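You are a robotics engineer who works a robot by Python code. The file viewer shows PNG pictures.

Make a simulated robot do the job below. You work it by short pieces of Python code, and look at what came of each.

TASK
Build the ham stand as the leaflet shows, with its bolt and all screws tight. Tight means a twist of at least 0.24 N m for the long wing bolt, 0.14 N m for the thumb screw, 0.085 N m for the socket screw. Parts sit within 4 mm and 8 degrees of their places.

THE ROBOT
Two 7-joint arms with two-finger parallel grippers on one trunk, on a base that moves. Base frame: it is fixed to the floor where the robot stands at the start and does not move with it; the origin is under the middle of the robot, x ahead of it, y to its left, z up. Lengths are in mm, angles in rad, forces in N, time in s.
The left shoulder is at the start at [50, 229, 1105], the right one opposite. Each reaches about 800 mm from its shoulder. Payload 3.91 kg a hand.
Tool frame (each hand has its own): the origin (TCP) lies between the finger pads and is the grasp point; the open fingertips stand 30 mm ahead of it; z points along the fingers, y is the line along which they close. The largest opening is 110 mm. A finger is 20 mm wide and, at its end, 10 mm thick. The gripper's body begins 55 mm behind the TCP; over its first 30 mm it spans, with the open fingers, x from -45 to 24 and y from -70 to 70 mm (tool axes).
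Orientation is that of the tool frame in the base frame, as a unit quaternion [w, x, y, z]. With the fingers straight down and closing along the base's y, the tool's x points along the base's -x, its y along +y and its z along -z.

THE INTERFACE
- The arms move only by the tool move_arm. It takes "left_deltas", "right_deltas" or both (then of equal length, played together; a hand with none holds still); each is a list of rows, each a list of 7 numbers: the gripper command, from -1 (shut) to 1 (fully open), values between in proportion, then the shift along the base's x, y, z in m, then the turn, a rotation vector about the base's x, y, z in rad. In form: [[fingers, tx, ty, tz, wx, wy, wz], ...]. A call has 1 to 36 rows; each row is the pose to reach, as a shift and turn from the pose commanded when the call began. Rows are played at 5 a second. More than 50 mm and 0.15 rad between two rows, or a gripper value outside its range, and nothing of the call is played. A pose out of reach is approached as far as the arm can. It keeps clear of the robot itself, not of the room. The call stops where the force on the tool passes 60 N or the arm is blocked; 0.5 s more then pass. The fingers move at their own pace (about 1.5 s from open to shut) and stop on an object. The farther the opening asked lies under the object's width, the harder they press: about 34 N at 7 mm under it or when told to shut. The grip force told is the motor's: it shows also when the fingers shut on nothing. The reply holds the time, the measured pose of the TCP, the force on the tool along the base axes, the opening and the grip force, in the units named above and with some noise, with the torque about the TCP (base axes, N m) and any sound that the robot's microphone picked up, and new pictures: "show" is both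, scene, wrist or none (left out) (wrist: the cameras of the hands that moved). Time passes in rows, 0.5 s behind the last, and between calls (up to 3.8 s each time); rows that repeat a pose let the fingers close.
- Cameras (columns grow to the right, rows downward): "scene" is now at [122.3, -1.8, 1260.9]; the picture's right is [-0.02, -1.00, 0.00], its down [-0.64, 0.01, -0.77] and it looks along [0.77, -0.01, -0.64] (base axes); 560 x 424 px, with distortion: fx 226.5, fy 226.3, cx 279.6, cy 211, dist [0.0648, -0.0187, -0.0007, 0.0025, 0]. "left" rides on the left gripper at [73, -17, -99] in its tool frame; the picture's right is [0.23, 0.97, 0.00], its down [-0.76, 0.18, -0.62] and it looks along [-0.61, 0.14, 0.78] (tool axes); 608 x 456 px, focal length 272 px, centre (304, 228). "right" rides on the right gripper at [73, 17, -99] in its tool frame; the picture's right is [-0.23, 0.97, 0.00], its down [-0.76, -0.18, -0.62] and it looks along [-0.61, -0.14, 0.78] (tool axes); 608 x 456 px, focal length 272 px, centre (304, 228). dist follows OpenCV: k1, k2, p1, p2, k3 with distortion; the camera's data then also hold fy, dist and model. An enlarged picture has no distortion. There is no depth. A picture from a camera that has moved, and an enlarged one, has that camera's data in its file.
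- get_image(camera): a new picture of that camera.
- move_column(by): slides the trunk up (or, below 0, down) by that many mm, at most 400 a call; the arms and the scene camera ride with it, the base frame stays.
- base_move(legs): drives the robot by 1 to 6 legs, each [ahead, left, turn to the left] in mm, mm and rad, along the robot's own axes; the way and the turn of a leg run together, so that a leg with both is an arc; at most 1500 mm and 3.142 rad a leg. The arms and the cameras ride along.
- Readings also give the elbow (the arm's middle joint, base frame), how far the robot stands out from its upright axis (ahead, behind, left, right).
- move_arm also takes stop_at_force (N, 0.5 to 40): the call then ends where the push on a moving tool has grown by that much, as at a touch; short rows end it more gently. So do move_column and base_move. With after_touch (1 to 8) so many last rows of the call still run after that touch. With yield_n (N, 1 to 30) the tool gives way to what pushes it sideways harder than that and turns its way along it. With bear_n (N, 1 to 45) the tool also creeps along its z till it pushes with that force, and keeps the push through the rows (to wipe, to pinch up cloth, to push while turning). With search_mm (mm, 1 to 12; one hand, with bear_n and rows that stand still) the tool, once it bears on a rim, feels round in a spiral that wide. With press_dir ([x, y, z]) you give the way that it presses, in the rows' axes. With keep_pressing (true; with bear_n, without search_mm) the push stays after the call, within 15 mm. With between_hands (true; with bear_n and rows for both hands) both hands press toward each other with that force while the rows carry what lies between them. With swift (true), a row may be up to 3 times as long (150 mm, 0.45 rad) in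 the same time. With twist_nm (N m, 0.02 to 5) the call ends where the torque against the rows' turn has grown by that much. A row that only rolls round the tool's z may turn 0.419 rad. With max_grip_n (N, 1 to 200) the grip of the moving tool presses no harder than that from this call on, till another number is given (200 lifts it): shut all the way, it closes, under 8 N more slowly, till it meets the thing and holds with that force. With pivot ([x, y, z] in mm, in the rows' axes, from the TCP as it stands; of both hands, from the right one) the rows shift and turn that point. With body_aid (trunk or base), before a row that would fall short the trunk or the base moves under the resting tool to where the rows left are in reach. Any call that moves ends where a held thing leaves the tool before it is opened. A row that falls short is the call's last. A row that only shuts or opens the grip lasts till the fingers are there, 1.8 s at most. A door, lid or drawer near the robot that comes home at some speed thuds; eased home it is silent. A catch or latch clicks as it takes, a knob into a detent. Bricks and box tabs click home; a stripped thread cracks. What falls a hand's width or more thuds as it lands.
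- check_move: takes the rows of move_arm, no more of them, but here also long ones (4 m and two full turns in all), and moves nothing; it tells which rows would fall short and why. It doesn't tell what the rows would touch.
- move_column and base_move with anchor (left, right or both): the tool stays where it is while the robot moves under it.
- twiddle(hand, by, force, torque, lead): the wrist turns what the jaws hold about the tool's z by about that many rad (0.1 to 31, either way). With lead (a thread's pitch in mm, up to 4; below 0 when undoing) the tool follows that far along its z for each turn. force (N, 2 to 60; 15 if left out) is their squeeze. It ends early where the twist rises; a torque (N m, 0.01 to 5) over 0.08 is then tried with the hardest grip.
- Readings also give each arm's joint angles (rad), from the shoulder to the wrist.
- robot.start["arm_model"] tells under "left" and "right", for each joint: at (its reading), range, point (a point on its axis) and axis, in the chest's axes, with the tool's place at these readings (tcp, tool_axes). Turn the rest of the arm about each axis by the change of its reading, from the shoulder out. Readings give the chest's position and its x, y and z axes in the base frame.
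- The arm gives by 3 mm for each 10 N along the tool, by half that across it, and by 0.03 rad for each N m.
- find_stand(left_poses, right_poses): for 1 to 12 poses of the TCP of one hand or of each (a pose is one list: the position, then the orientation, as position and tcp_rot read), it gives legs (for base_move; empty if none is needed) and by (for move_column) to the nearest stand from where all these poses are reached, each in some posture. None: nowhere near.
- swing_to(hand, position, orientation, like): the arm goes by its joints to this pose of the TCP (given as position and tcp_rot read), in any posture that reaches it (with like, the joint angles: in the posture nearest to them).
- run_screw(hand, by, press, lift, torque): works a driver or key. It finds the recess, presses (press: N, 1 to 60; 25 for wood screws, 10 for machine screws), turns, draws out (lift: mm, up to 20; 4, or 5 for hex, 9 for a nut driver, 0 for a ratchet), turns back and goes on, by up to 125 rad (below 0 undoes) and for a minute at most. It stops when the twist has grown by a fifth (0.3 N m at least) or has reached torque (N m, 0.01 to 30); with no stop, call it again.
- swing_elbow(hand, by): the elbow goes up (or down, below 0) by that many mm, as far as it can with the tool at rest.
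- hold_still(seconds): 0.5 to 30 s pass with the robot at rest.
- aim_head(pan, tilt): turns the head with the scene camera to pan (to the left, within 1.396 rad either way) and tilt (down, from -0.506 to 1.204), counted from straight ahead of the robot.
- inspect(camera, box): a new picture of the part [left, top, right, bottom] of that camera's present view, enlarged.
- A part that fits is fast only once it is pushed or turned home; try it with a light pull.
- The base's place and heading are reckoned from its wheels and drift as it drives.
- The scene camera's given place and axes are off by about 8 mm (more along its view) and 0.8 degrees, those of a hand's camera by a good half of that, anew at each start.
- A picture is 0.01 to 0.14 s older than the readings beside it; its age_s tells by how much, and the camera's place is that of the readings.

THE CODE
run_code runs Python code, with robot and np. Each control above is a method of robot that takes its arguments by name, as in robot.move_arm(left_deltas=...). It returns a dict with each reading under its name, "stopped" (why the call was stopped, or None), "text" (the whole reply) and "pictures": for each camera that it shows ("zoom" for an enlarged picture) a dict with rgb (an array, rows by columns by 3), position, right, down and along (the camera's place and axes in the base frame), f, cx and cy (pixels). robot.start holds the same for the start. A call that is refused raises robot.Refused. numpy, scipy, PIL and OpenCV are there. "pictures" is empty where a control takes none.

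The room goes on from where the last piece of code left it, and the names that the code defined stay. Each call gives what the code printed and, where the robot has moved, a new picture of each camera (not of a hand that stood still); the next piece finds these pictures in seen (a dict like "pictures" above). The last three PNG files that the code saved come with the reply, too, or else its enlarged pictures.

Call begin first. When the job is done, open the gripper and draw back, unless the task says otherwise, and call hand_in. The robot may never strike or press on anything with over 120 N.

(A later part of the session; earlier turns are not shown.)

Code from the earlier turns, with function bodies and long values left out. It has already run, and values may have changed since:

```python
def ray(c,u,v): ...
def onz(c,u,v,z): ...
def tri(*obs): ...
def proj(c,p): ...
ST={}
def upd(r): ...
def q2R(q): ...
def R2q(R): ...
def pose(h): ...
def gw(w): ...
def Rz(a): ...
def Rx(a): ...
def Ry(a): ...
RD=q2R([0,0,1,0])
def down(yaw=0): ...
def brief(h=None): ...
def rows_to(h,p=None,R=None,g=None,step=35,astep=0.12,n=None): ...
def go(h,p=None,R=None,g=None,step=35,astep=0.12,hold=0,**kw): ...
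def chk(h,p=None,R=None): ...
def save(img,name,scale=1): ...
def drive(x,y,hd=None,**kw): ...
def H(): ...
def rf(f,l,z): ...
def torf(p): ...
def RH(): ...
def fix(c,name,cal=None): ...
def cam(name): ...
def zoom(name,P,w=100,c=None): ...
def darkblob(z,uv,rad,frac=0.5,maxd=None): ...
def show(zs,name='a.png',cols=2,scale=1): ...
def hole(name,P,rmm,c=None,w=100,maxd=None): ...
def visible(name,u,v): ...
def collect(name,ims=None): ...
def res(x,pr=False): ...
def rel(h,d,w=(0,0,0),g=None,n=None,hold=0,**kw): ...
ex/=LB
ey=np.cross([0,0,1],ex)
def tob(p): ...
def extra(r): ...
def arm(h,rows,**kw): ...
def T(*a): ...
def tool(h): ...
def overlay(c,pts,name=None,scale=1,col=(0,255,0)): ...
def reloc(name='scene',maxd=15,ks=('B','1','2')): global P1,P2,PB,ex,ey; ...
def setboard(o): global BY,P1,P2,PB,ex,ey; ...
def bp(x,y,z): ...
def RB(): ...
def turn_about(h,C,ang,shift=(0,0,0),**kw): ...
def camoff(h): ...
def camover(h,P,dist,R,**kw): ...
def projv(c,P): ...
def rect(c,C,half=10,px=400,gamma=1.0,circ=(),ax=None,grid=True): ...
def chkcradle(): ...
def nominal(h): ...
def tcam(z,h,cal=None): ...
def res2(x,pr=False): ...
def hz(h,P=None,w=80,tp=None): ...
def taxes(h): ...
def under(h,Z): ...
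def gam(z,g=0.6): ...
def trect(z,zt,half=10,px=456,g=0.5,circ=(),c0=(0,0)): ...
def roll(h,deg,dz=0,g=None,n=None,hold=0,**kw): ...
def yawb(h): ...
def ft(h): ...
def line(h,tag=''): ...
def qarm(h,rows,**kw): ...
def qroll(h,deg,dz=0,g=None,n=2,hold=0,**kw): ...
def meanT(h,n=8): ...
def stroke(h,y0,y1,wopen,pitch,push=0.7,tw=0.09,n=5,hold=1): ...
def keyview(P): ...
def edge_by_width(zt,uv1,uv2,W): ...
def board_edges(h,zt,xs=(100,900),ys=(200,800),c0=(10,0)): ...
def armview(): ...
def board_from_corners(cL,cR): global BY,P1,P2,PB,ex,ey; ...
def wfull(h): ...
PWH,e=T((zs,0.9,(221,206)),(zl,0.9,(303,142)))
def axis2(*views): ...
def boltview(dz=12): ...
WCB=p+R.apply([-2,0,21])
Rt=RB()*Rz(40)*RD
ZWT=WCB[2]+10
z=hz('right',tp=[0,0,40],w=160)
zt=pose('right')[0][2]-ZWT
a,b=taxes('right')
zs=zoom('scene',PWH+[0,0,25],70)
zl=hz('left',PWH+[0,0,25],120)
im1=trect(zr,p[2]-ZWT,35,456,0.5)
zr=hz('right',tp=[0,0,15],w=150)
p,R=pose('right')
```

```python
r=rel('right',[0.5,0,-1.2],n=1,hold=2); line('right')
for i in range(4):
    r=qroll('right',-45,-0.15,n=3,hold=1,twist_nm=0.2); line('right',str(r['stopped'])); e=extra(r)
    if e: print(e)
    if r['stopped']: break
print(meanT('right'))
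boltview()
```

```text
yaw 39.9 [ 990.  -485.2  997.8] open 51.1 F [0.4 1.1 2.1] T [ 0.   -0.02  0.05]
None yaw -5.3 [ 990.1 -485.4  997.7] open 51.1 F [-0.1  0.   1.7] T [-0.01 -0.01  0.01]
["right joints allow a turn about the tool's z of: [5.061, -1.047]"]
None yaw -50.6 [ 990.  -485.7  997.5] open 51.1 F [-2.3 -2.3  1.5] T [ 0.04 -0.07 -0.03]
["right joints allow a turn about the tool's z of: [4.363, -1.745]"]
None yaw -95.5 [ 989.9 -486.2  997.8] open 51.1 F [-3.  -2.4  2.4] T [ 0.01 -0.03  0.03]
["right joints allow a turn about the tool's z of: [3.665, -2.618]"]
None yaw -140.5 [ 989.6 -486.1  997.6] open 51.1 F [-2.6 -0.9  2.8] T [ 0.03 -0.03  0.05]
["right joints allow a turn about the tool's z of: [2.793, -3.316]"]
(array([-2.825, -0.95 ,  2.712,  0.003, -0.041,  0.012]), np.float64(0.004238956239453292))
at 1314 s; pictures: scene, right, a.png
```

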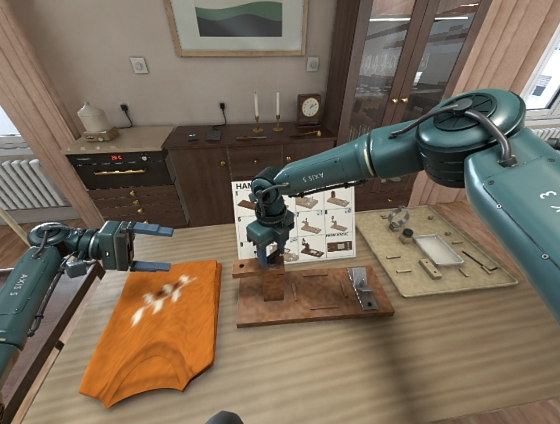

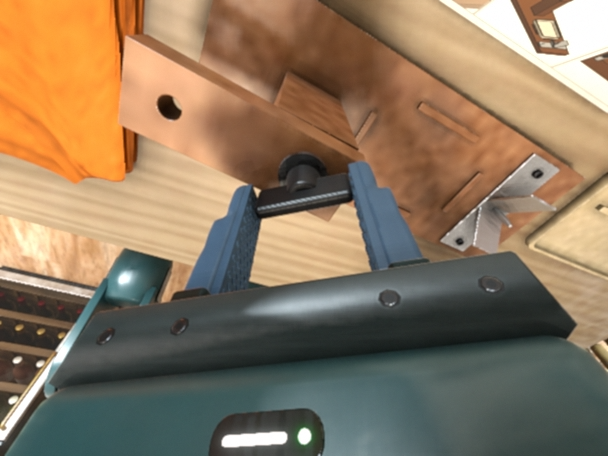

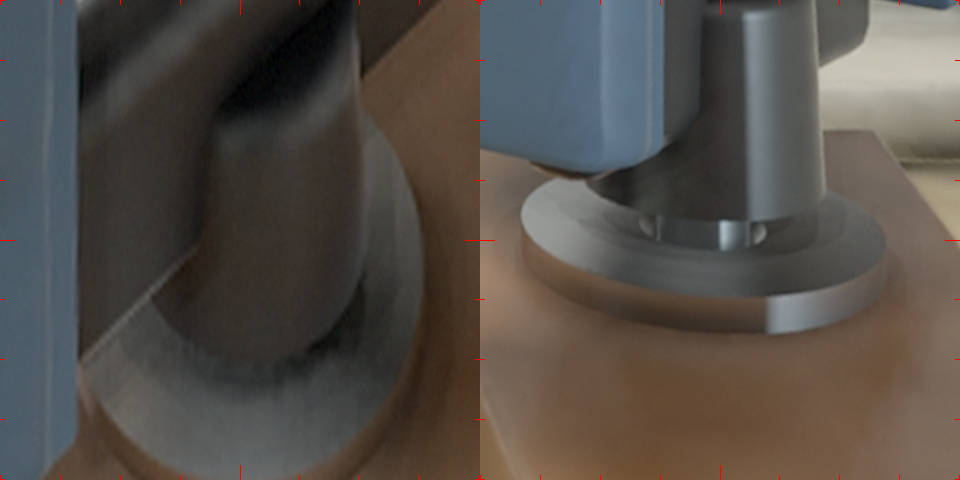

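```python
def wstroke(y0=40,ang=180,push=0.8,pitch=1.25,tw=0.15,wopen=64,n=10):
    h='right'
    qroll(h,0,0,g=gw(wopen),n=1,hold=1)
    d=(y0-yawb(h)+20)%360-20
    qroll(h,d,push,n=int(np.ceil(abs(d)/21)) or 1,hold=1)
    qroll(h,0,0,g=-1,n=1,hold=2); line(h,'shut')
    r=qroll(h,-ang,-push-pitch*ang/360,n=n,hold=1,twist_nm=tw); line(h,'end '+str(r['stopped']))
    e=[l for l in extra(r) if 'joints allow' not in l]
    if e: print(e)
    return r
for i in range(2):
    r=wstroke()
    if r['stopped']: break
boltview()
```

```text
shut yaw 40.0 [ 991.7 -483.9  996.1] open 51.1 F [-0.5  0.7  1.1] T [ 0.    0.02 -0.01]
end None yaw -140.1 [ 989.9 -486.2  995. ] open 51.1 F [-3.6 -3.2  0.6] T [ 0.07 -0.02  0.02]
shut yaw 40.5 [ 991.6 -484.8  996.5] open 50.9 F [ 0.1 -0.2  0.1] T [ 0.   -0.02  0.02]
end None yaw -139.9 [ 990.2 -485.1  996.1] open 50.9 F [-2.4 -3.   1.2] T [ 0.09 -0.07  0.02]
at 1328 s; pictures: scene, a.png
```

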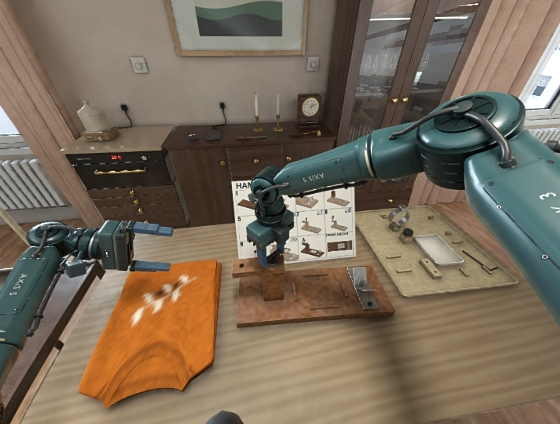

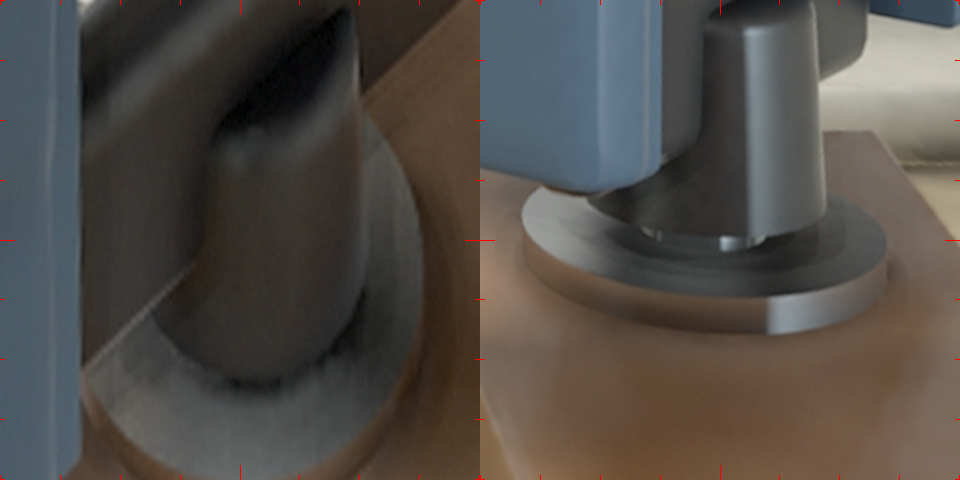

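```python
r=rel('right',[-0.25,-0.25,0],n=1)
for i in range(4):
    r=wstroke()
    if r['stopped']: break
zs,zl=boltview()
zs2=zoom('scene',bp(-20,-20,128),70)
show([rect(zs2,bp(-20,-22.7-2,128),60,480,0.7,ax=(ex,np.array([0,0,1.]))),rect(zl,PWH,20,480,0.7,ax=(ey,np.array([0,0,1.])))])
```

```text
shut yaw 40.5 [ 990.5 -483.9  995.1] open 51.5 F [-0.1  0.2 -0.4] T [ 0.01  0.   -0.01]
end None yaw -139.8 [ 989.7 -485.9  995.9] open 51.5 F [ 0.  -0.5  3.5] T [ 0.05 -0.02  0.04]
shut yaw 40.5 [ 991.1 -483.9  995. ] open 51.0 F [-0.5 -1.  -0.7] T [ 0.01  0.   -0.01]
end None yaw -139.9 [ 990.4 -486.1  994.9] open 51.0 F [-3.4 -0.1  3.2] T [ 0.02 -0.03  0.01]
shut yaw 40.5 [ 990.5 -485.8  994.9] open 51.1 F [-0.8  0.4  2.8] T [ 0.05 -0.01  0.  ]
end None yaw -140.0 [ 990.2 -486.6  993.9] open 51.1 F [-3.  -0.5  2.8] T [ 0.01 -0.03  0.04]
shut yaw 40.0 [ 990.8 -484.5  995.4] open 51.0 F [ 0.9  0.7 -0.1] T [-0.01 -0.01 -0.02]
end None yaw -140.3 [ 990.6 -485.1  993.9] open 51.0 F [-0.2  0.4  3.3] T [-0.02  0.01  0.02]
at 1355 s; pictures: scene, a.png
```

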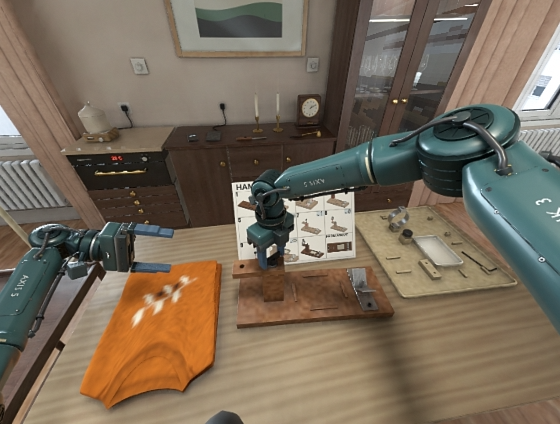

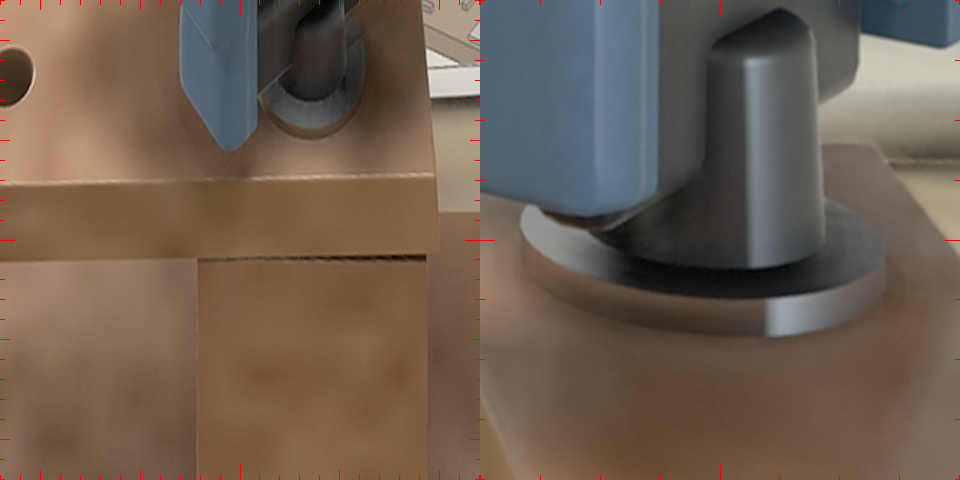

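```python
def gapview():
    zs2=zoom('scene',bp(-20,-20,128),70); zl=hz('left',PWH+[0,0,12],70)
    show([rect(zs2,bp(-20,-22.7-2,128),60,480,0.7,ax=(ex,np.array([0,0,1.]))),rect(zl,PWH,20,480,0.7,ax=(ey,np.array([0,0,1.])))])
for i in range(2):
    r=wstroke(n=24)
    if r['stopped']: break
print(meanT('right'))
gapview()
```

```text
shut yaw 40.2 [ 990.  -486.6  993.8] open 51.2 F [-1.1  1.   0.3] T [-0.1  -0.13 -0.04]
end None yaw -139.9 [ 990.  -485.3  993.6] open 51.2 F [-0.4  0.2  2.5] T [ 0.03 -0.05 -0.01]
shut yaw 40.2 [ 991.3 -484.9  991.2] open 51.2 F [ 1.1 -0.6  0. ] T [0.   0.03 0.02]
end None yaw -140.3 [ 990.2 -486.1  991.7] open 51.2 F [-1.3 -1.   0.7] T [0.   0.03 0.04]
(array([-3.075, -0.725,  0.412, -0.02 , -0.076, -0.005]), np.float64(0.008660254037844387))
at 1377 s; pictures: scene, a.png
```

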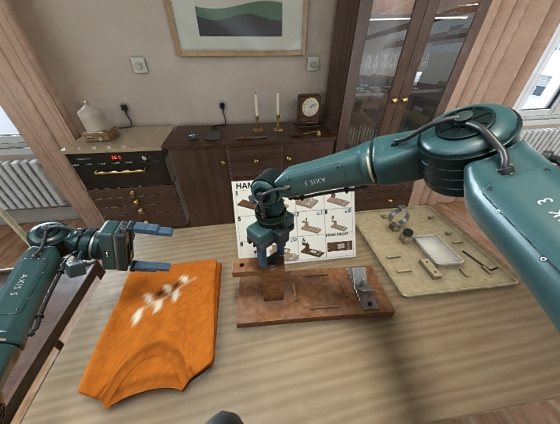

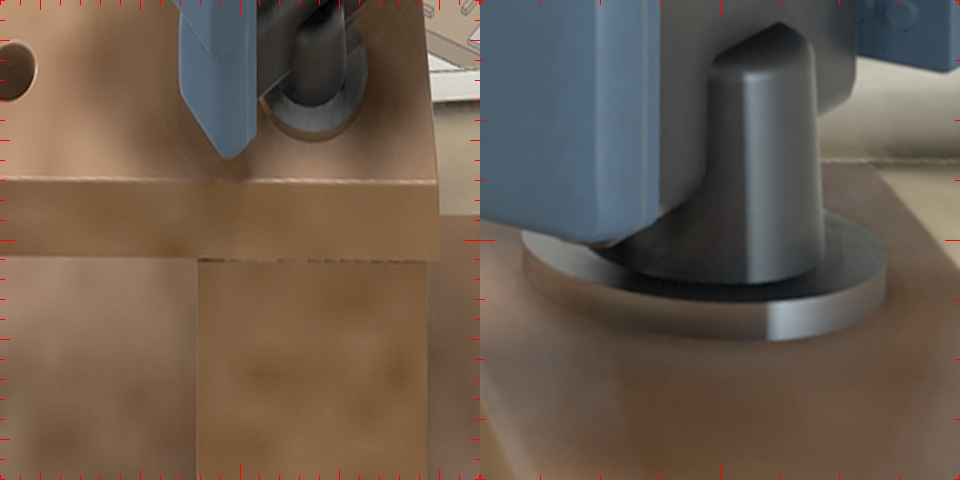

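```python
for i in range(2):
    r=wstroke(n=32)
    if r['stopped']: break
print(meanT('right'))
gapview()
```

```text
shut yaw 40.3 [ 990.7 -485.2  991.8] open 51.2 F [-0.2  0.  -0.1] T [ 0.   -0.01 -0.03]
end stopped in row 25 (right hand): the torque grew by the amount asked; the commanded pose is now the measured one yaw -97.1 [ 990.8 -486.   991.5] open 51.2 F [-0.1  0.2  0.4] T [-0.02 -0.18 -0.11]
['stopped in row 25 (right hand): the torque grew by the amount asked; the commanded pose is now the measured one']
(array([-0.175,  0.162,  0.238,  0.011,  0.016,  0.026]), np.float64(0.028500959413675885))
at 1394 s; pictures: scene, right, a.png
```

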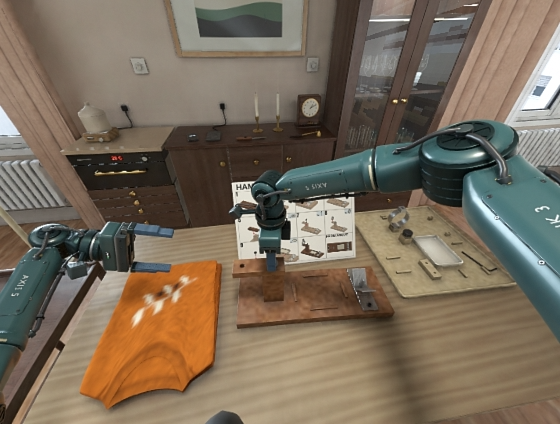

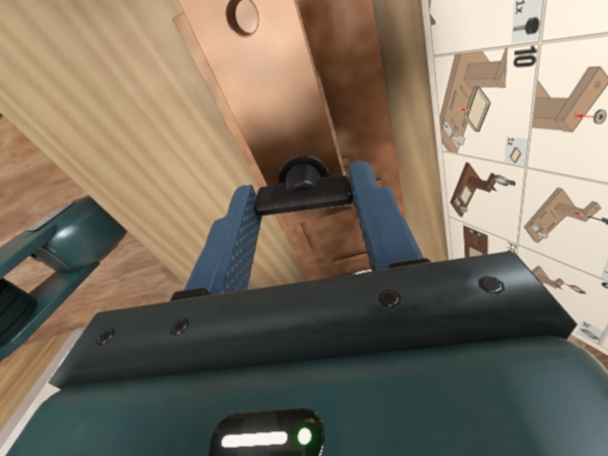

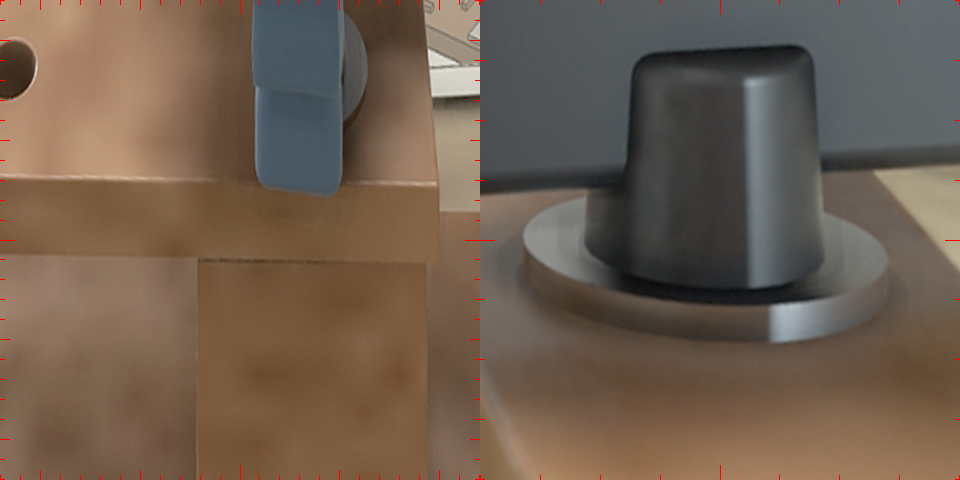

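```python
for i in range(10):
    r=qroll('right',-2,0,n=1,hold=2); F,Tq=ft('right'); line('right'); e=[l for l in extra(r) if 'joints allow' not in l]
    if e: print(e)
    if Tq[2]>0.3: break
print(meanT('right'))
```

```text
yaw -98.6 [ 990.8 -486.   991.5] open 51.2 F [ 0.5 -1.7 -0.4] T [ 0.08  0.18 -0.07]
 yaw -100.7 [ 990.8 -486.   991.5] open 51.2 F [-0.2 -0.5  0.4] T [0.03 0.13 0.15]
 yaw -102.5 [ 990.8 -486.   991.5] open 51.2 F [-1.2  0.7 -0.7] T [-0.08 -0.25  0.04]
 yaw -104.6 [ 990.8 -486.   991.5] open 51.2 F [ 0.1 -0.3 -0.2] T [0.04 0.05 0.09]
 yaw -106.6 [ 990.8 -485.9  991.5] open 51.2 F [-0.1 -0.2  0.7] T [-0.07  0.    0.15]
 yaw -108.5 [ 990.8 -485.9  991.5] open 51.2 F [ 0.  -0.2 -0.6] T [ 0.1   0.12 -0.06]
 yaw -110.6 [ 990.8 -485.9  991.5] open 51.2 F [-0.9  1.1  0.6] T [-0.12 -0.19  0.19]
 yaw -112.6 [ 990.8 -485.9  991.5] open 51.2 F [-1.1  0.3  0.8] T [ 0.11  0.16 -0.01]
 yaw -114.5 [ 990.8 -485.9  991.5] open 51.2 F [0.  0.5 1.8] T [-0.07 -0.23  0.23]
 yaw -116.7 [ 990.8 -485.9  991.5] open 51.2 F [ 0.6 -1.   0.7] T [ 0.06  0.1  -0.05]
(array([-0.037,  0.275,  0.088, -0.   ,  0.006,  0.021]), np.float64(0.03094539040794282))
at 1405 s; pictures: scene, right
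```

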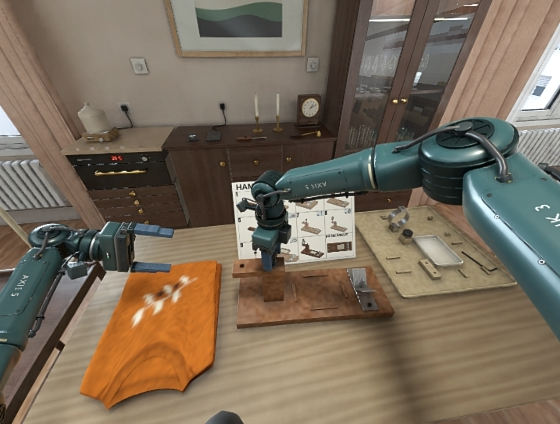

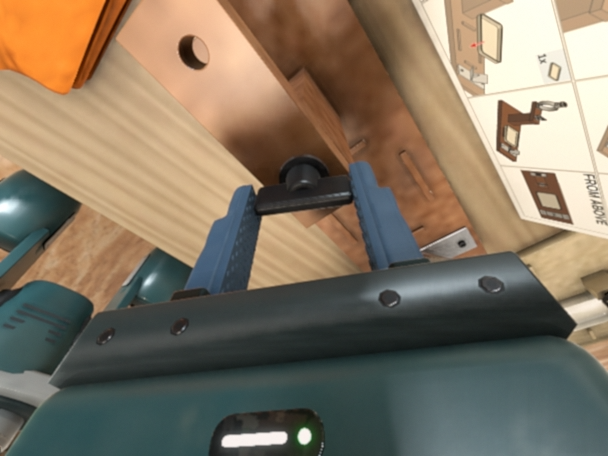

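```python
qroll('right',0,0,g=gw(64),n=1,hold=2); print('open',meanT('right'))
zl=hz('left',PWH+[0,0,4],50)
qroll('right',0,0,g=-1,n=1,hold=2); print('shut',meanT('right'))
zl2=hz('left',PWH+[0,0,4],50)
up=np.array([0,0,1.])
show([rect(zl,PWH,16,480,0.6,ax=(ey,up)),rect(zl2,PWH,16,480,0.6,ax=(ey,up))])
```

```text
open (array([ 0.087, -0.1  ,  0.113, -0.004,  0.006, -0.004]), np.float64(0.008279775812182356))
shut (array([-0.013,  0.25 ,  0.213,  0.   ,  0.006, -0.004]), np.float64(0.03468327676993625))
at 1415 s; pictures: scene, a.png
```

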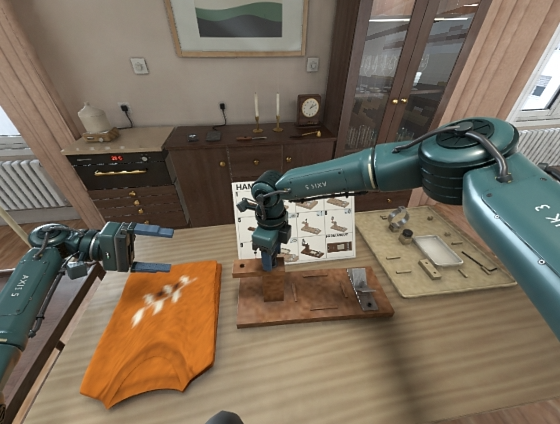

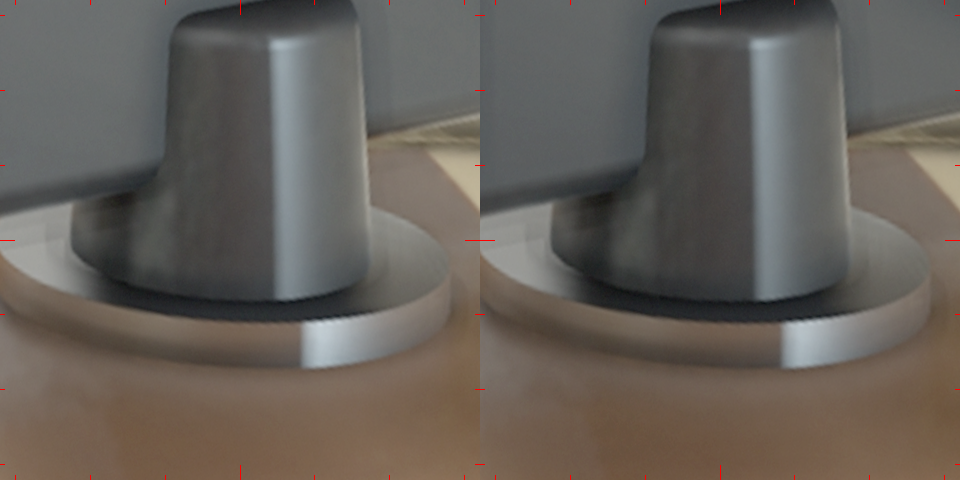

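```python
r=rel('right',[-0.4,0,-1.2],n=1,hold=2); print(meanT('right'))
for i in range(8):
    r=qroll('right',-8,-0.03,n=2,hold=1,twist_nm=0.3); m,s=meanT('right',3); print(round(yawb('right'),1),m,round(s,3),r['stopped']); e=[l for l in extra(r) if 'joints allow' not in l]
    if e: print(e)
    if m[5]>0.12 or r['stopped']: break
```

```text
(array([ 2.538,  0.787,  2.125, -0.03 , -0.078,  0.029]), np.float64(0.017891819010374548))
-124.9 [ 2.867  0.7    4.4   -0.02  -0.11   0.083] 0.012 None
-132.7 [-0.4    0.1    2.867  0.003 -0.077  0.093] 0.031 None
-140.9 [0.467 0.033 2.667 0.033 0.11  0.087] 0.014 None
-148.8 [2.933 0.167 3.1   0.057 0.21  0.043] 0.023 None
-156.9 [ 0.867 -0.3    3.8    0.043 -0.023 -0.007] 0.048 None
-159.6 [ 0.067  0.033  0.467  0.013  0.04  -0.01 ] 0.049 stopped in row 3 (right hand): the torque grew by the amount asked; the commanded pose is now the measured one
['stopped in row 3 (right hand): the torque grew by the amount asked; the commanded pose is now the measured one']
at 1435 s; pictures: scene, right
```

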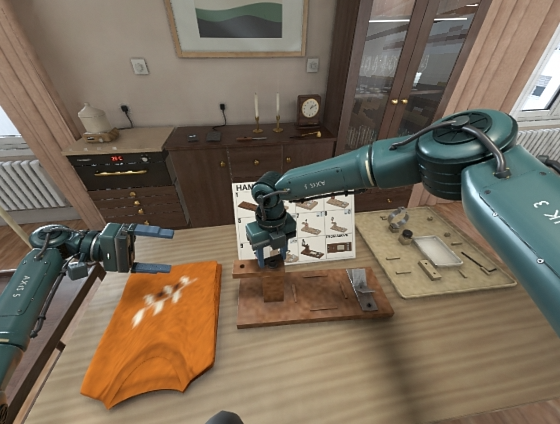

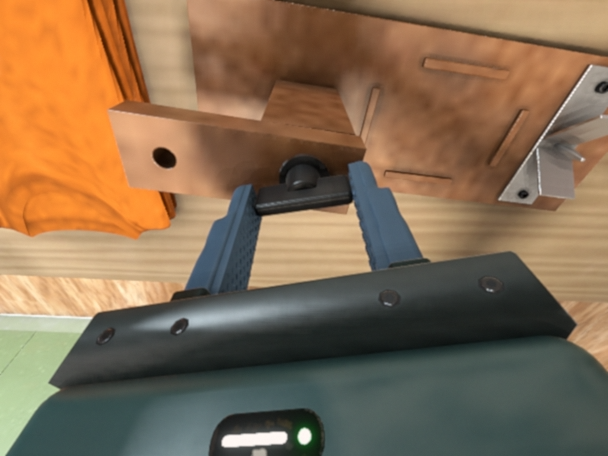

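```python
qroll('right',0,0,g=gw(64),n=1,hold=1)
qroll('right',180,0,n=9,hold=1)
qroll('right',0,0,g=-1,n=1,hold=4,max_grip_n=16); line('right'); print(ST.get('right grip force'), [k for k in ST])
def samp(h,n=10):
    v=[]
    for i in range(n):
        upd(robot.hold_still(seconds=0.5)); F,Tq=ft(h); v.append(np.r_[F,Tq])
    v=np.array(v); print('mean',v.mean(0),'std',v.std(0)); return v.mean(0)
samp('right')
```

```text
yaw 20.4 [ 990.8 -486.4  990.1] open 51.5 F [1.3 0.  0.5] T [ 0.02 -0.06  0.04]
None ['stopped', 'text', 't', 'left_position', 'left_tcp_rot', 'left_ft_force', 'left_wrist_torque', 'left_opening', 'left_gripper_force', 'left_joint angles', 'left_elbow', 'right_position', 'right_tcp_rot', 'right_ft_force', 'right_wrist_torque', 'right_opening', 'right_gripper_force', 'right_joint angles', 'right_elbow', 'trunk travel left (down, up)', 'robot x, y, heading', 'stands out', 'chest position', 'chest axes', 'head pan, tilt', "left joints allow a turn about the tool's z of", "right joints allow a turn about the tool's z of", 'left hand out of reach, approached as far as the arm can', 'right hand out of reach, approached as far as the arm can', 'left_mean force', 'right_mean force', 'stops so far', 'stopped in leg 1', 'stopped in row 12 (right hand)', 'stopped in row 19 (right hand)', 'stopped in row 17 (right hand)', 'stopped in row 15 (right hand)', 'stopped in row 21 (right hand)', 'stopped in row 4 (right hand)', 'stopped in row 3 (right hand)', 'stopped in row 13 (right hand)', 'stopped in row 18 (right hand)', 'stopped in row 6 (right hand)', 'stopped in row 20 (left hand)', 'stopped in row 28 (right hand)', 'stopped in row 23 (right hand)', 'stopped in row 29 (left hand)', 'stopped in row 27 (right hand)', 'stopped in row 22 (right hand)', 'stopped in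 row 25 (right hand)']
mean [-0.12  -0.34   0.25  -0.008 -0.021  0.033] std [0.616 0.434 0.662 0.051 0.083 0.058]
at 1445 s; pictures: scene, right
```

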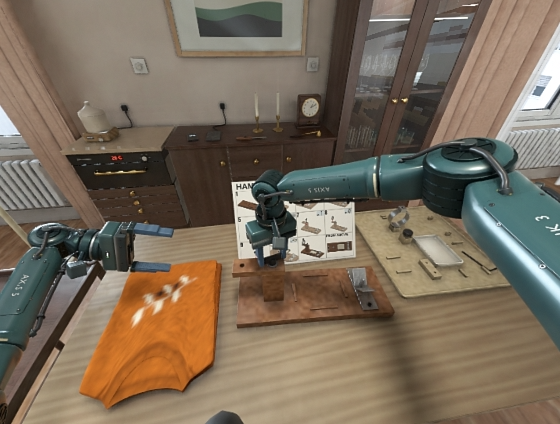

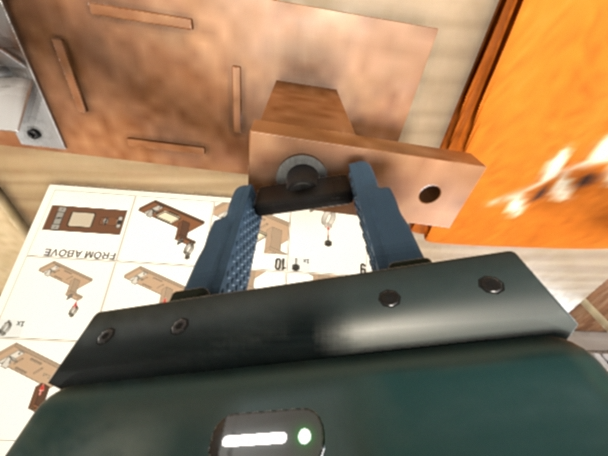

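```python
def tstep(h,deg,n,lim,pitch=1.25,tw=0.3,ns=3):
    for i in range(n):
        r=qroll(h,-deg,-pitch*deg/360,n=max(1,int(deg//2)),hold=0,twist_nm=tw); t0=ft(h)[1][2]; m,s=meanT(h,ns); print(round(yawb(h),1),'T0',t0,m,round(s,3),r['stopped']); e=[l for l in extra(r) if 'joints allow' not in l and 'stopped in' not in l]
        if e: print(e)
        if m[5]>lim or r['stopped']: break
    return m
tstep('right',4,20,0.12)
```

```text
18.1 T0 -0.2 [-0.067 -0.333 -0.067  0.     0.    -0.03 ] 0.026 stopped in row 2 (right hand): the torque grew by the amount asked; the commanded pose is now the measured one
at 1448 s; pictures: scene
```

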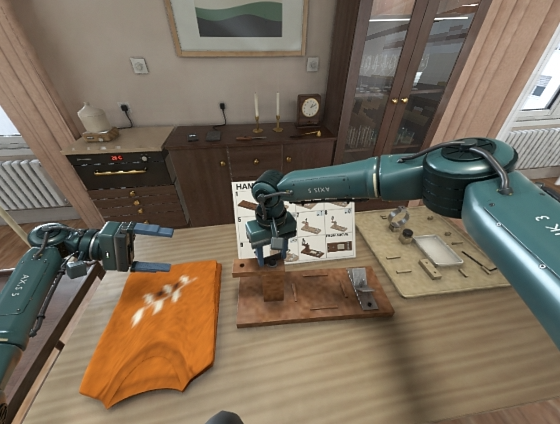

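```python
qroll('right',0,0,g=gw(64),n=1,hold=1)
p,R=pose('right')
qroll('right',-90,999.5-p[2],n=5,hold=1)
qroll('right',0,0,g=gw(22),n=1,hold=1); line('right')
zr=hz('right',tp=[0,0,22],w=150); p,R=pose('right')
zl=hz('left',PWH+[0,0,15],110); zs=zoom('scene',PWH+[0,0,15],50)
show([trect(zr,p[2]-977.3,35,456,0.5),zl,zs])
```

```text
yaw -71.9 [ 988.8 -486.3  999.6] open 21.9 F [0.  0.8 0.6] T [ 0.03 -0.03  0.  ]
at 1453 s; pictures: scene, right, a.png
```

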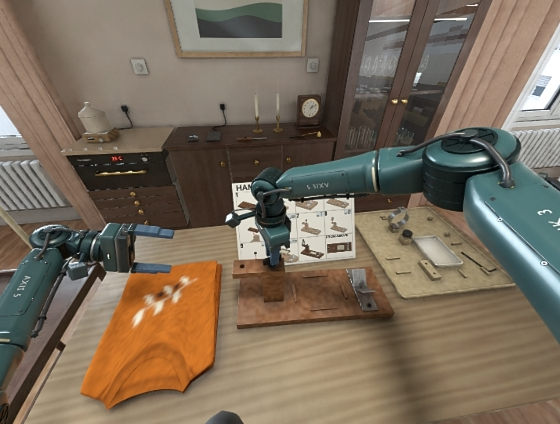

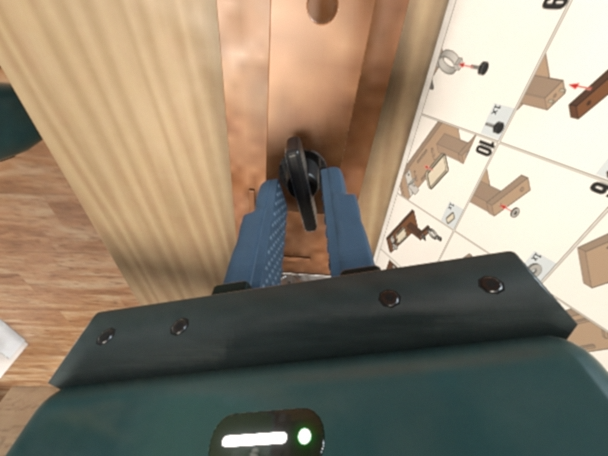

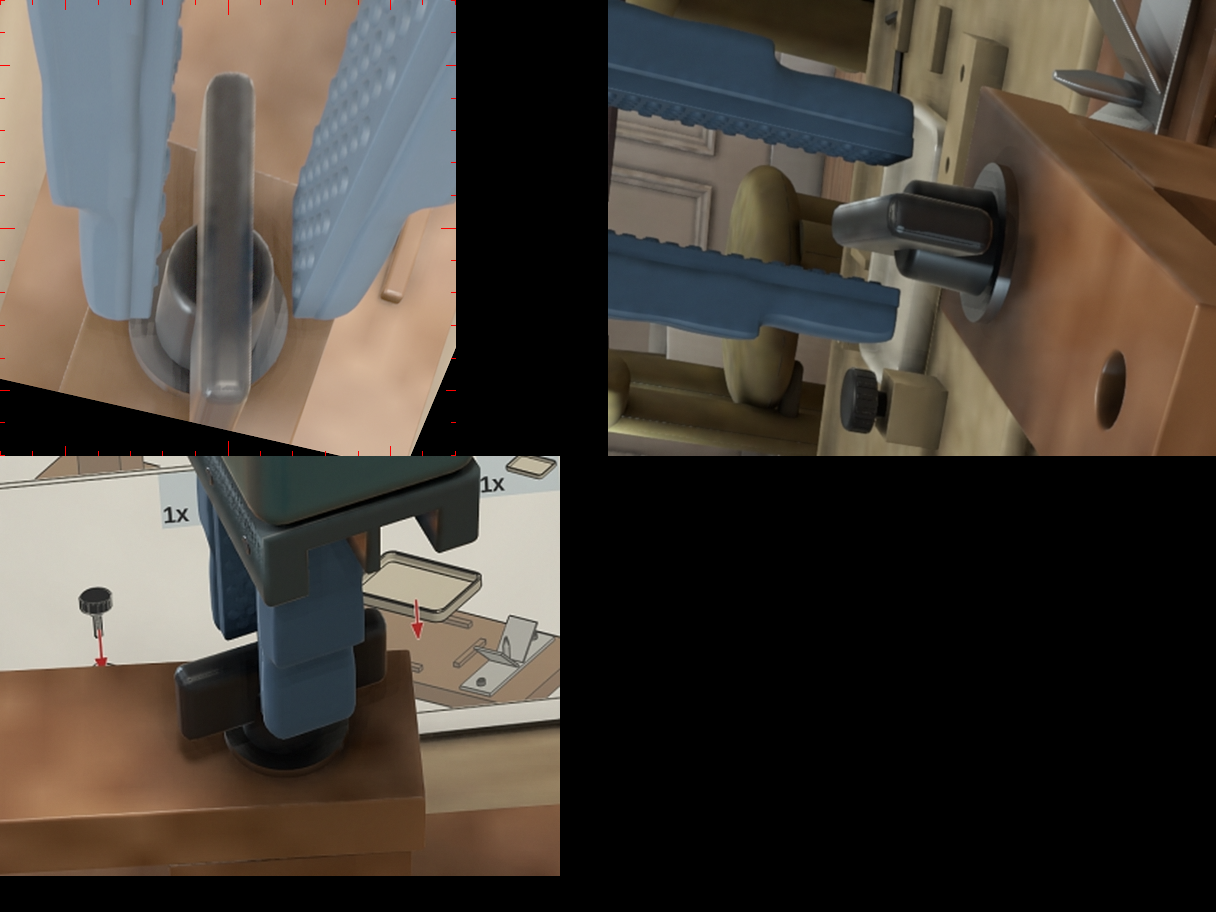

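```python
a,b=taxes('right')
rel('right',-0.3*a-1.0*b+np.array([0,0,1.5]),w=[0,0,np.radians(-1)],n=1,hold=1)
qroll('right',0,0,g=-1,n=1,hold=3,max_grip_n=200); line('right')
samp('right')
zl=hz('left',PWH+[0,0,15],110); show([zl])
```

```text
yaw -72.9 [ 991.9 -486.4 1001.6] open 7.0 F [2.6 1.2 0.1] T [ 0.04 -0.05 -0.07]
mean [ 2.11   1.18  -0.06   0.042 -0.044 -0.029] std [0.411 0.564 0.58  0.02  0.017 0.018]
at 1460 s; pictures: scene, right, a.png
```

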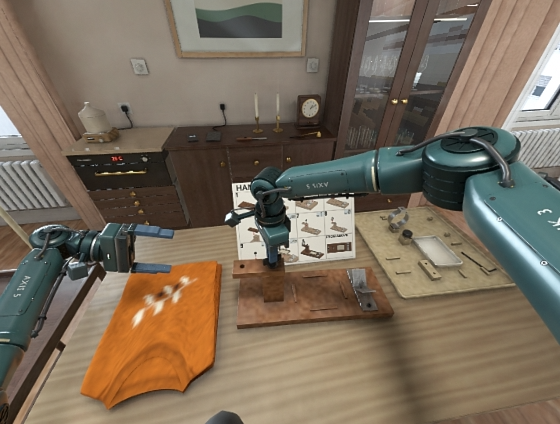

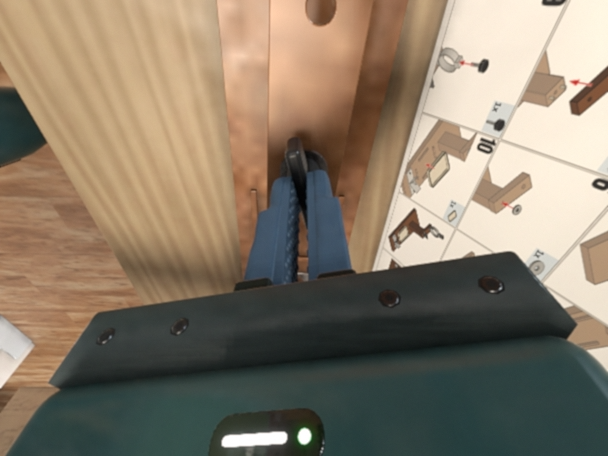

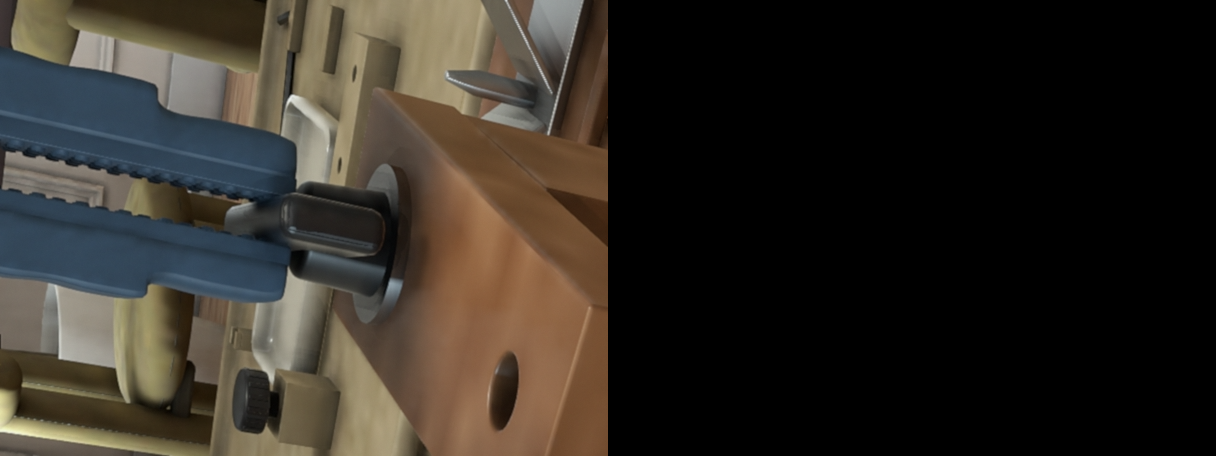

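```python
rel('right',[0.3,0.15,0],n=1)
tstep('right',4,15,0.2,ns=2)
```

```text
-74.2 T0 -0.15 [-0.05   0.1   -0.45  -0.045  0.015 -0.075] 0.018 stopped in row 2 (right hand): the torque grew by the amount asked; the commanded pose is now the measured one
at 1462 s; pictures: scene
```

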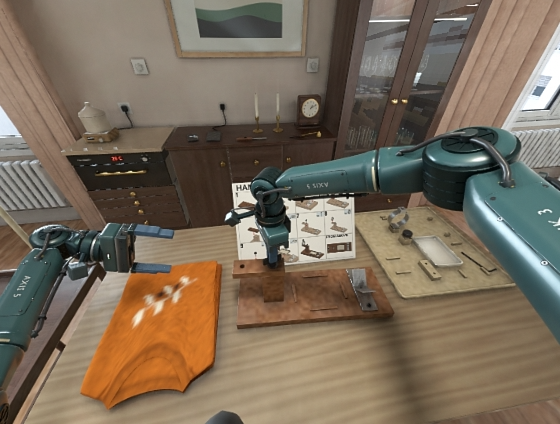

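```python
print(meanT('right',6))
for i in range(6):
    r=qroll('right',-8,-0.03,n=6,hold=0,twist_nm=0.4); t0=ft('right')[1][2]; y=yawb('right')
    v=[]
    for k in range(6):
        upd(robot.hold_still(seconds=0.5)); v.append(ft('right')[1][2])
    print(round(y,1),t0,v,r['stopped'],[l for l in extra(r) if 'joints allow' not in l and 'stopped in' not in l], ST['right_opening'])
    if r['stopped']: break
```

```text
(array([ 0.283, -0.283, -0.083, -0.003,  0.017, -0.03 ]), np.float64(0.004714045207910317))
-81.6 0.32 [np.float64(0.16), np.float64(0.07), np.float64(0.09), np.float64(0.09), np.float64(0.13), np.float64(0.11)] None [] 7.0
-89.6 0.4 [np.float64(0.17), np.float64(0.13), np.float64(0.07), np.float64(0.09), np.float64(0.1), np.float64(0.09)] None [] 7.0
-97.4 0.34 [np.float64(0.17), np.float64(0.15), np.float64(0.13), np.float64(0.14), np.float64(0.13), np.float64(0.08)] None [] 7.0
-105.3 0.35 [np.float64(0.22), np.float64(0.14), np.float64(0.13), np.float64(0.14), np.float64(0.12), np.float64(0.13)] None [] 7.0
-113.5 0.46 [np.float64(0.23), np.float64(0.19), np.float64(0.16), np.float64(0.17), np.float64(0.15), np.float64(0.09)] None [] 7.1
-121.2 0.53 [np.float64(0.33), np.float64(0.19), np.float64(0.19), np.float64(0.17), np.float64(0.14), np.float64(0.14)] None [] 7.0
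at 1498 s; pictures: scene, right
```

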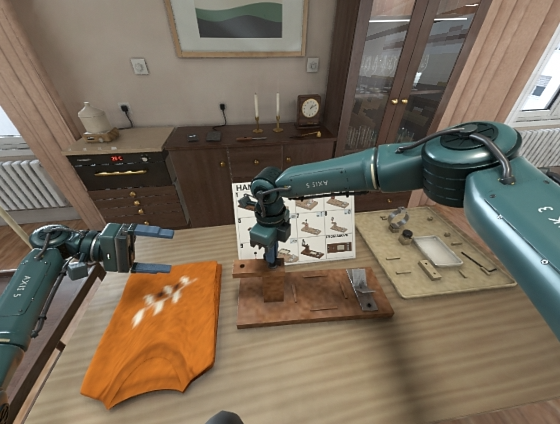

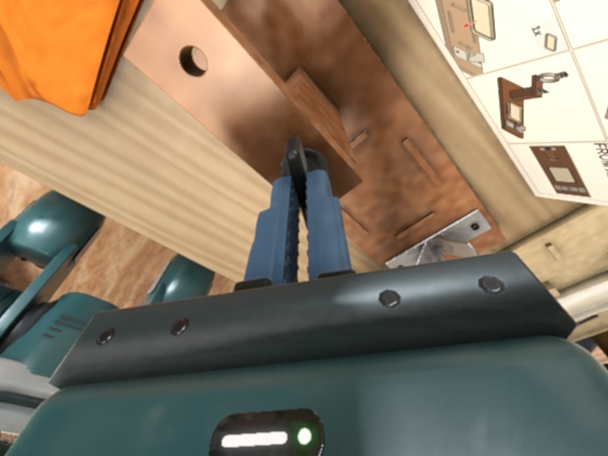

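```python
r=qroll('right',-3,0,n=18,hold=0,twist_nm=0.6); t0=ft('right')[1][2]; y=yawb('right'); tt=ST['t']
v=[]
for k in range(8):
    upd(robot.hold_still(seconds=0.5)); v.append((round(ST['t']-tt,1),float(ft('right')[1][2]),round(yawb('right'),1)))
print(round(y,1),t0,v,r['stopped'],extra(r))
```

```text
-124.7 0.19 [(0.5, 0.15, np.float64(-124.7)), (1.0, 0.11, np.float64(-124.7)), (1.5, 0.13, np.float64(-124.8)), (2.0, 0.1, np.float64(-124.8)), (2.6, 0.11, np.float64(-124.8)), (3.1, 0.12, np.float64(-124.8)), (3.6, 0.14, np.float64(-124.8)), (4.1, 0.09, np.float64(-124.8))] None ["right joints allow a turn about the tool's z of: [3.142, -3.142]"]
at 1506 s; pictures: scene
```

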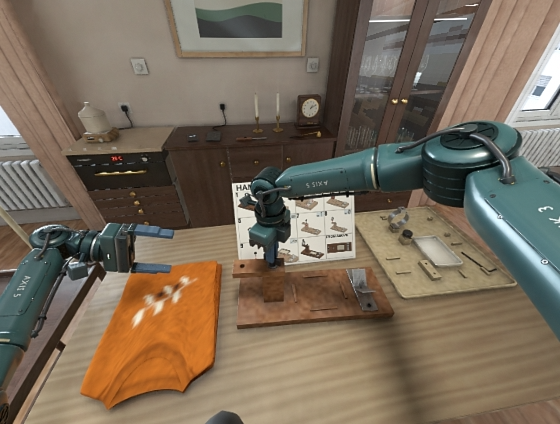

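```python
def tq(h,deg,n,tw,pitch=1.25,ns=2):
    r=qroll(h,deg,pitch*deg/360,n=n,hold=0,twist_nm=tw); t0=ft(h)[1][2]; y=yawb(h); v=[]
    for k in range(ns):
        upd(robot.hold_still(seconds=0.5)); v.append(float(ft(h)[1][2]))
    print('speed',round(deg/n*5,1),'yaw',round(y,1),'T0',t0,v,r['stopped'],[l for l in extra(r) if 'joints allow' not in l and 'stopped in' not in l], ST[h+'_opening'],ft(h)[0])
    return r,t0
r,t=tq('right',18,7,0.75,ns=4)
if not r['stopped']: r,t=tq('right',18,4,0.6,ns=4)
```

```text
speed 12.9 yaw -108.1 T0 -0.36 [-0.16, -0.15, -0.09, -0.07] None [] 7.0 [-0.2  0.2 -0.7]
speed 22.5 yaw -89.9 T0 -0.33 [-0.13, -0.06, -0.07, -0.05] None [] 7.0 [ 0.5  1.4 -0.7]
at 1514 s; pictures: scene, right
```

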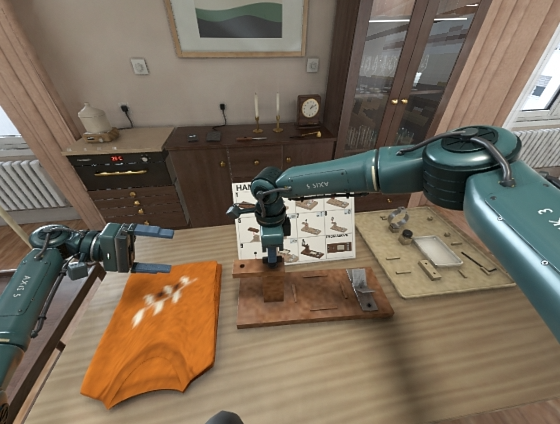

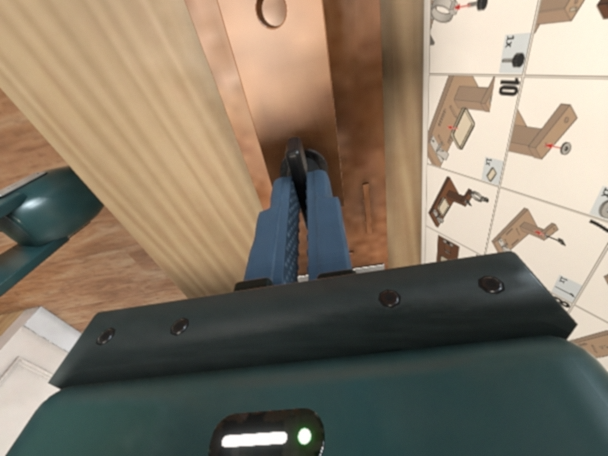

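```python
r,t=tq('right',-12,3,0.65)
if not r['stopped']: r,t=tq('right',-12,3,0.55)
if not r['stopped'] and t<0.52: r,t=tq('right',-10,4,0.5)
```

```text
speed -20.0 yaw -100.5 T0 0.39 [0.14, 0.13] None [] 7.0 [-0.2 -0.5 -0.3]
speed -20.0 yaw -112.5 T0 0.36 [0.26, 0.22] None [] 7.3 [-2.6 -0.1  0.3]
speed -12.5 yaw -121.9 T0 0.49 [0.28, 0.24] None [] 7.3 [-2.9 -0.3 -0.5]
at 1521 s; pictures: scene, right
```

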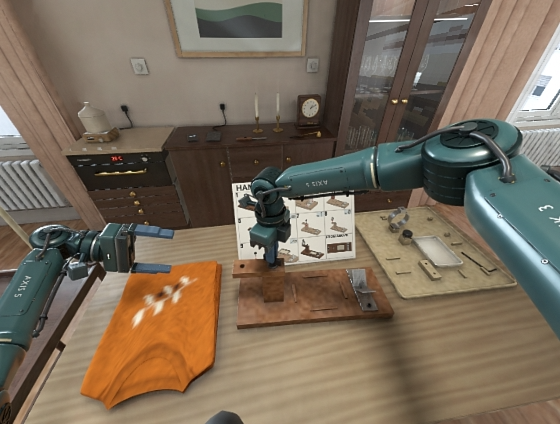

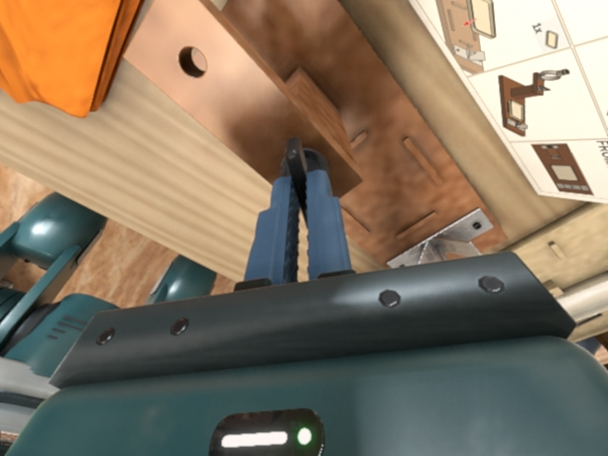

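```python
qroll('right',0,0,g=gw(30),n=1,hold=1)
rel('right',[0,0,70],n=3)
go('right',rf(400,-270,1100),RH()*RD,g=gw(60))
line('right'); print(ST['right_joint angles'])
c=cam('scene')
z1=zoom('scene',bp(20,0,110),130); z2=zoom('scene',(315,225),90); z3=zoom('scene',(268,222),80); z4=zoom('scene',(410,230),80)
show([z1,z2,z3,z4])
```

```text
yaw 4.0 [1068.5 -264.1 1099.6] open 60.2 F [-0.1 -0.2 -0.1] T [-0.01  0.02  0.02]
[1.963, 1.075, -1.937, 2.042, -1.422, 1.475, -2.215]
at 1527 s; pictures: scene, right, a.png
```

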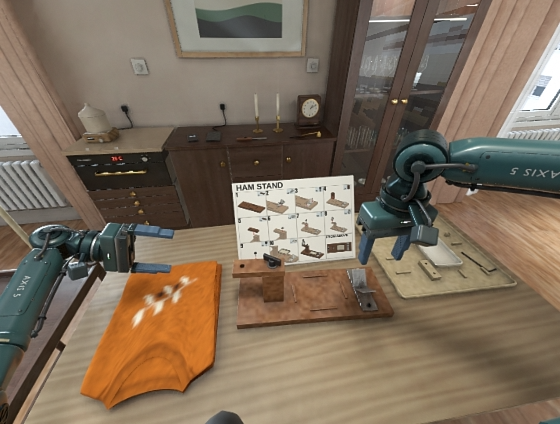

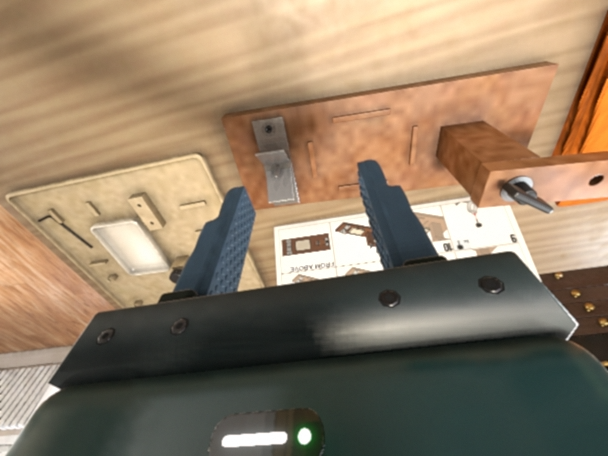

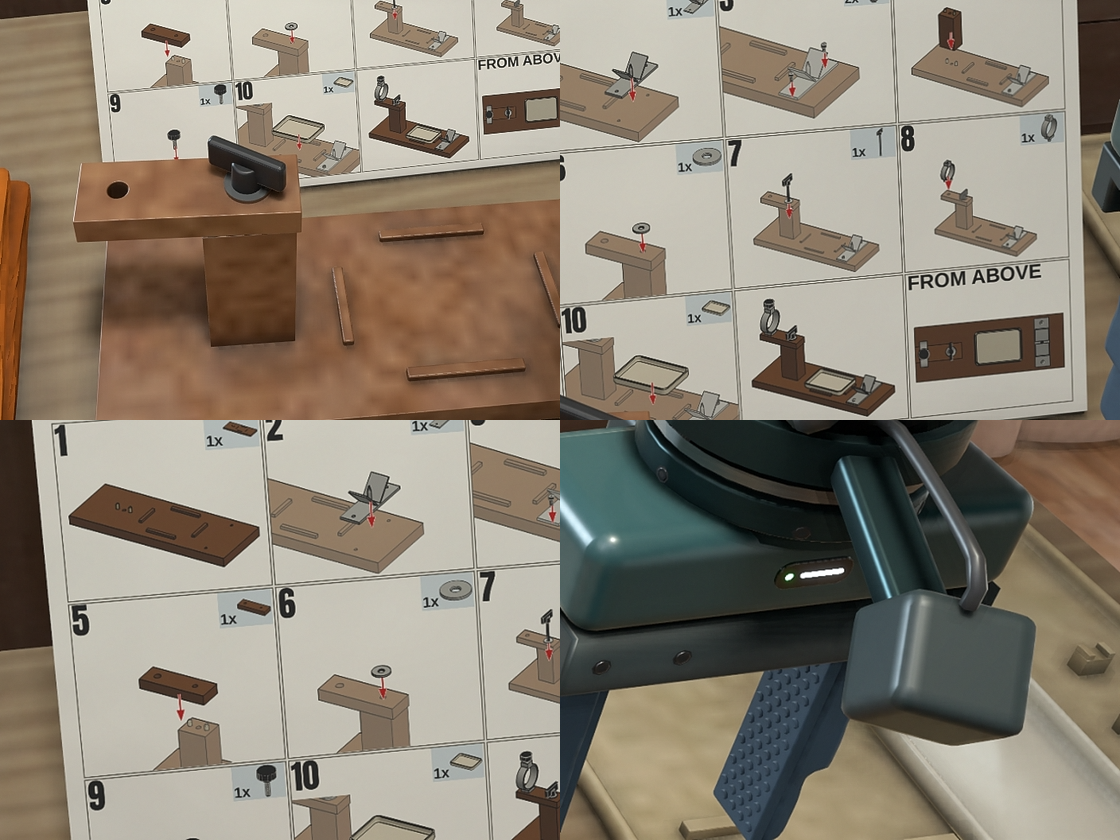

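```python
p,R=pose('left'); print(torf(p))
go('left',p+[0,0,80]+(rf(-60,40,0)-rf(0,0,0)),None)
go('left',rf(380,270,1100),RH()*RD)
go('right',rf(380,-270,1100),RH()*RD)
line('left'); line('right'); print(ST['left_joint angles'],ST['chest position'],ST['stands out'])
r=upd(robot.aim_head(pan=-0.6,tilt=0.65))
c=cam('scene')
z1=zoom('scene',(280,230),200); show([z1])
```

```text
[ 542.633  201.151 1021.3  ]
 yaw 4.0 [1190.6 -792.7 1101.8] open 109.6 F [ 0.1 -0.5  0.3] T [ 0.   -0.02  0.04]
 yaw 4.3 [1089.4 -258.5 1100.2] open 60.2 F [-0.4 -0.8 -1.1] T [ 0.    0.04 -0.01]
[1.07, 1.066, -0.873, 2.108, -1.649, 1.902, -2.197] [1513.3, -450.0, 1260.6] [429.0, 295.0, 564.0, 568.0]
at 1533 s; pictures: scene, right, left, a.png
```

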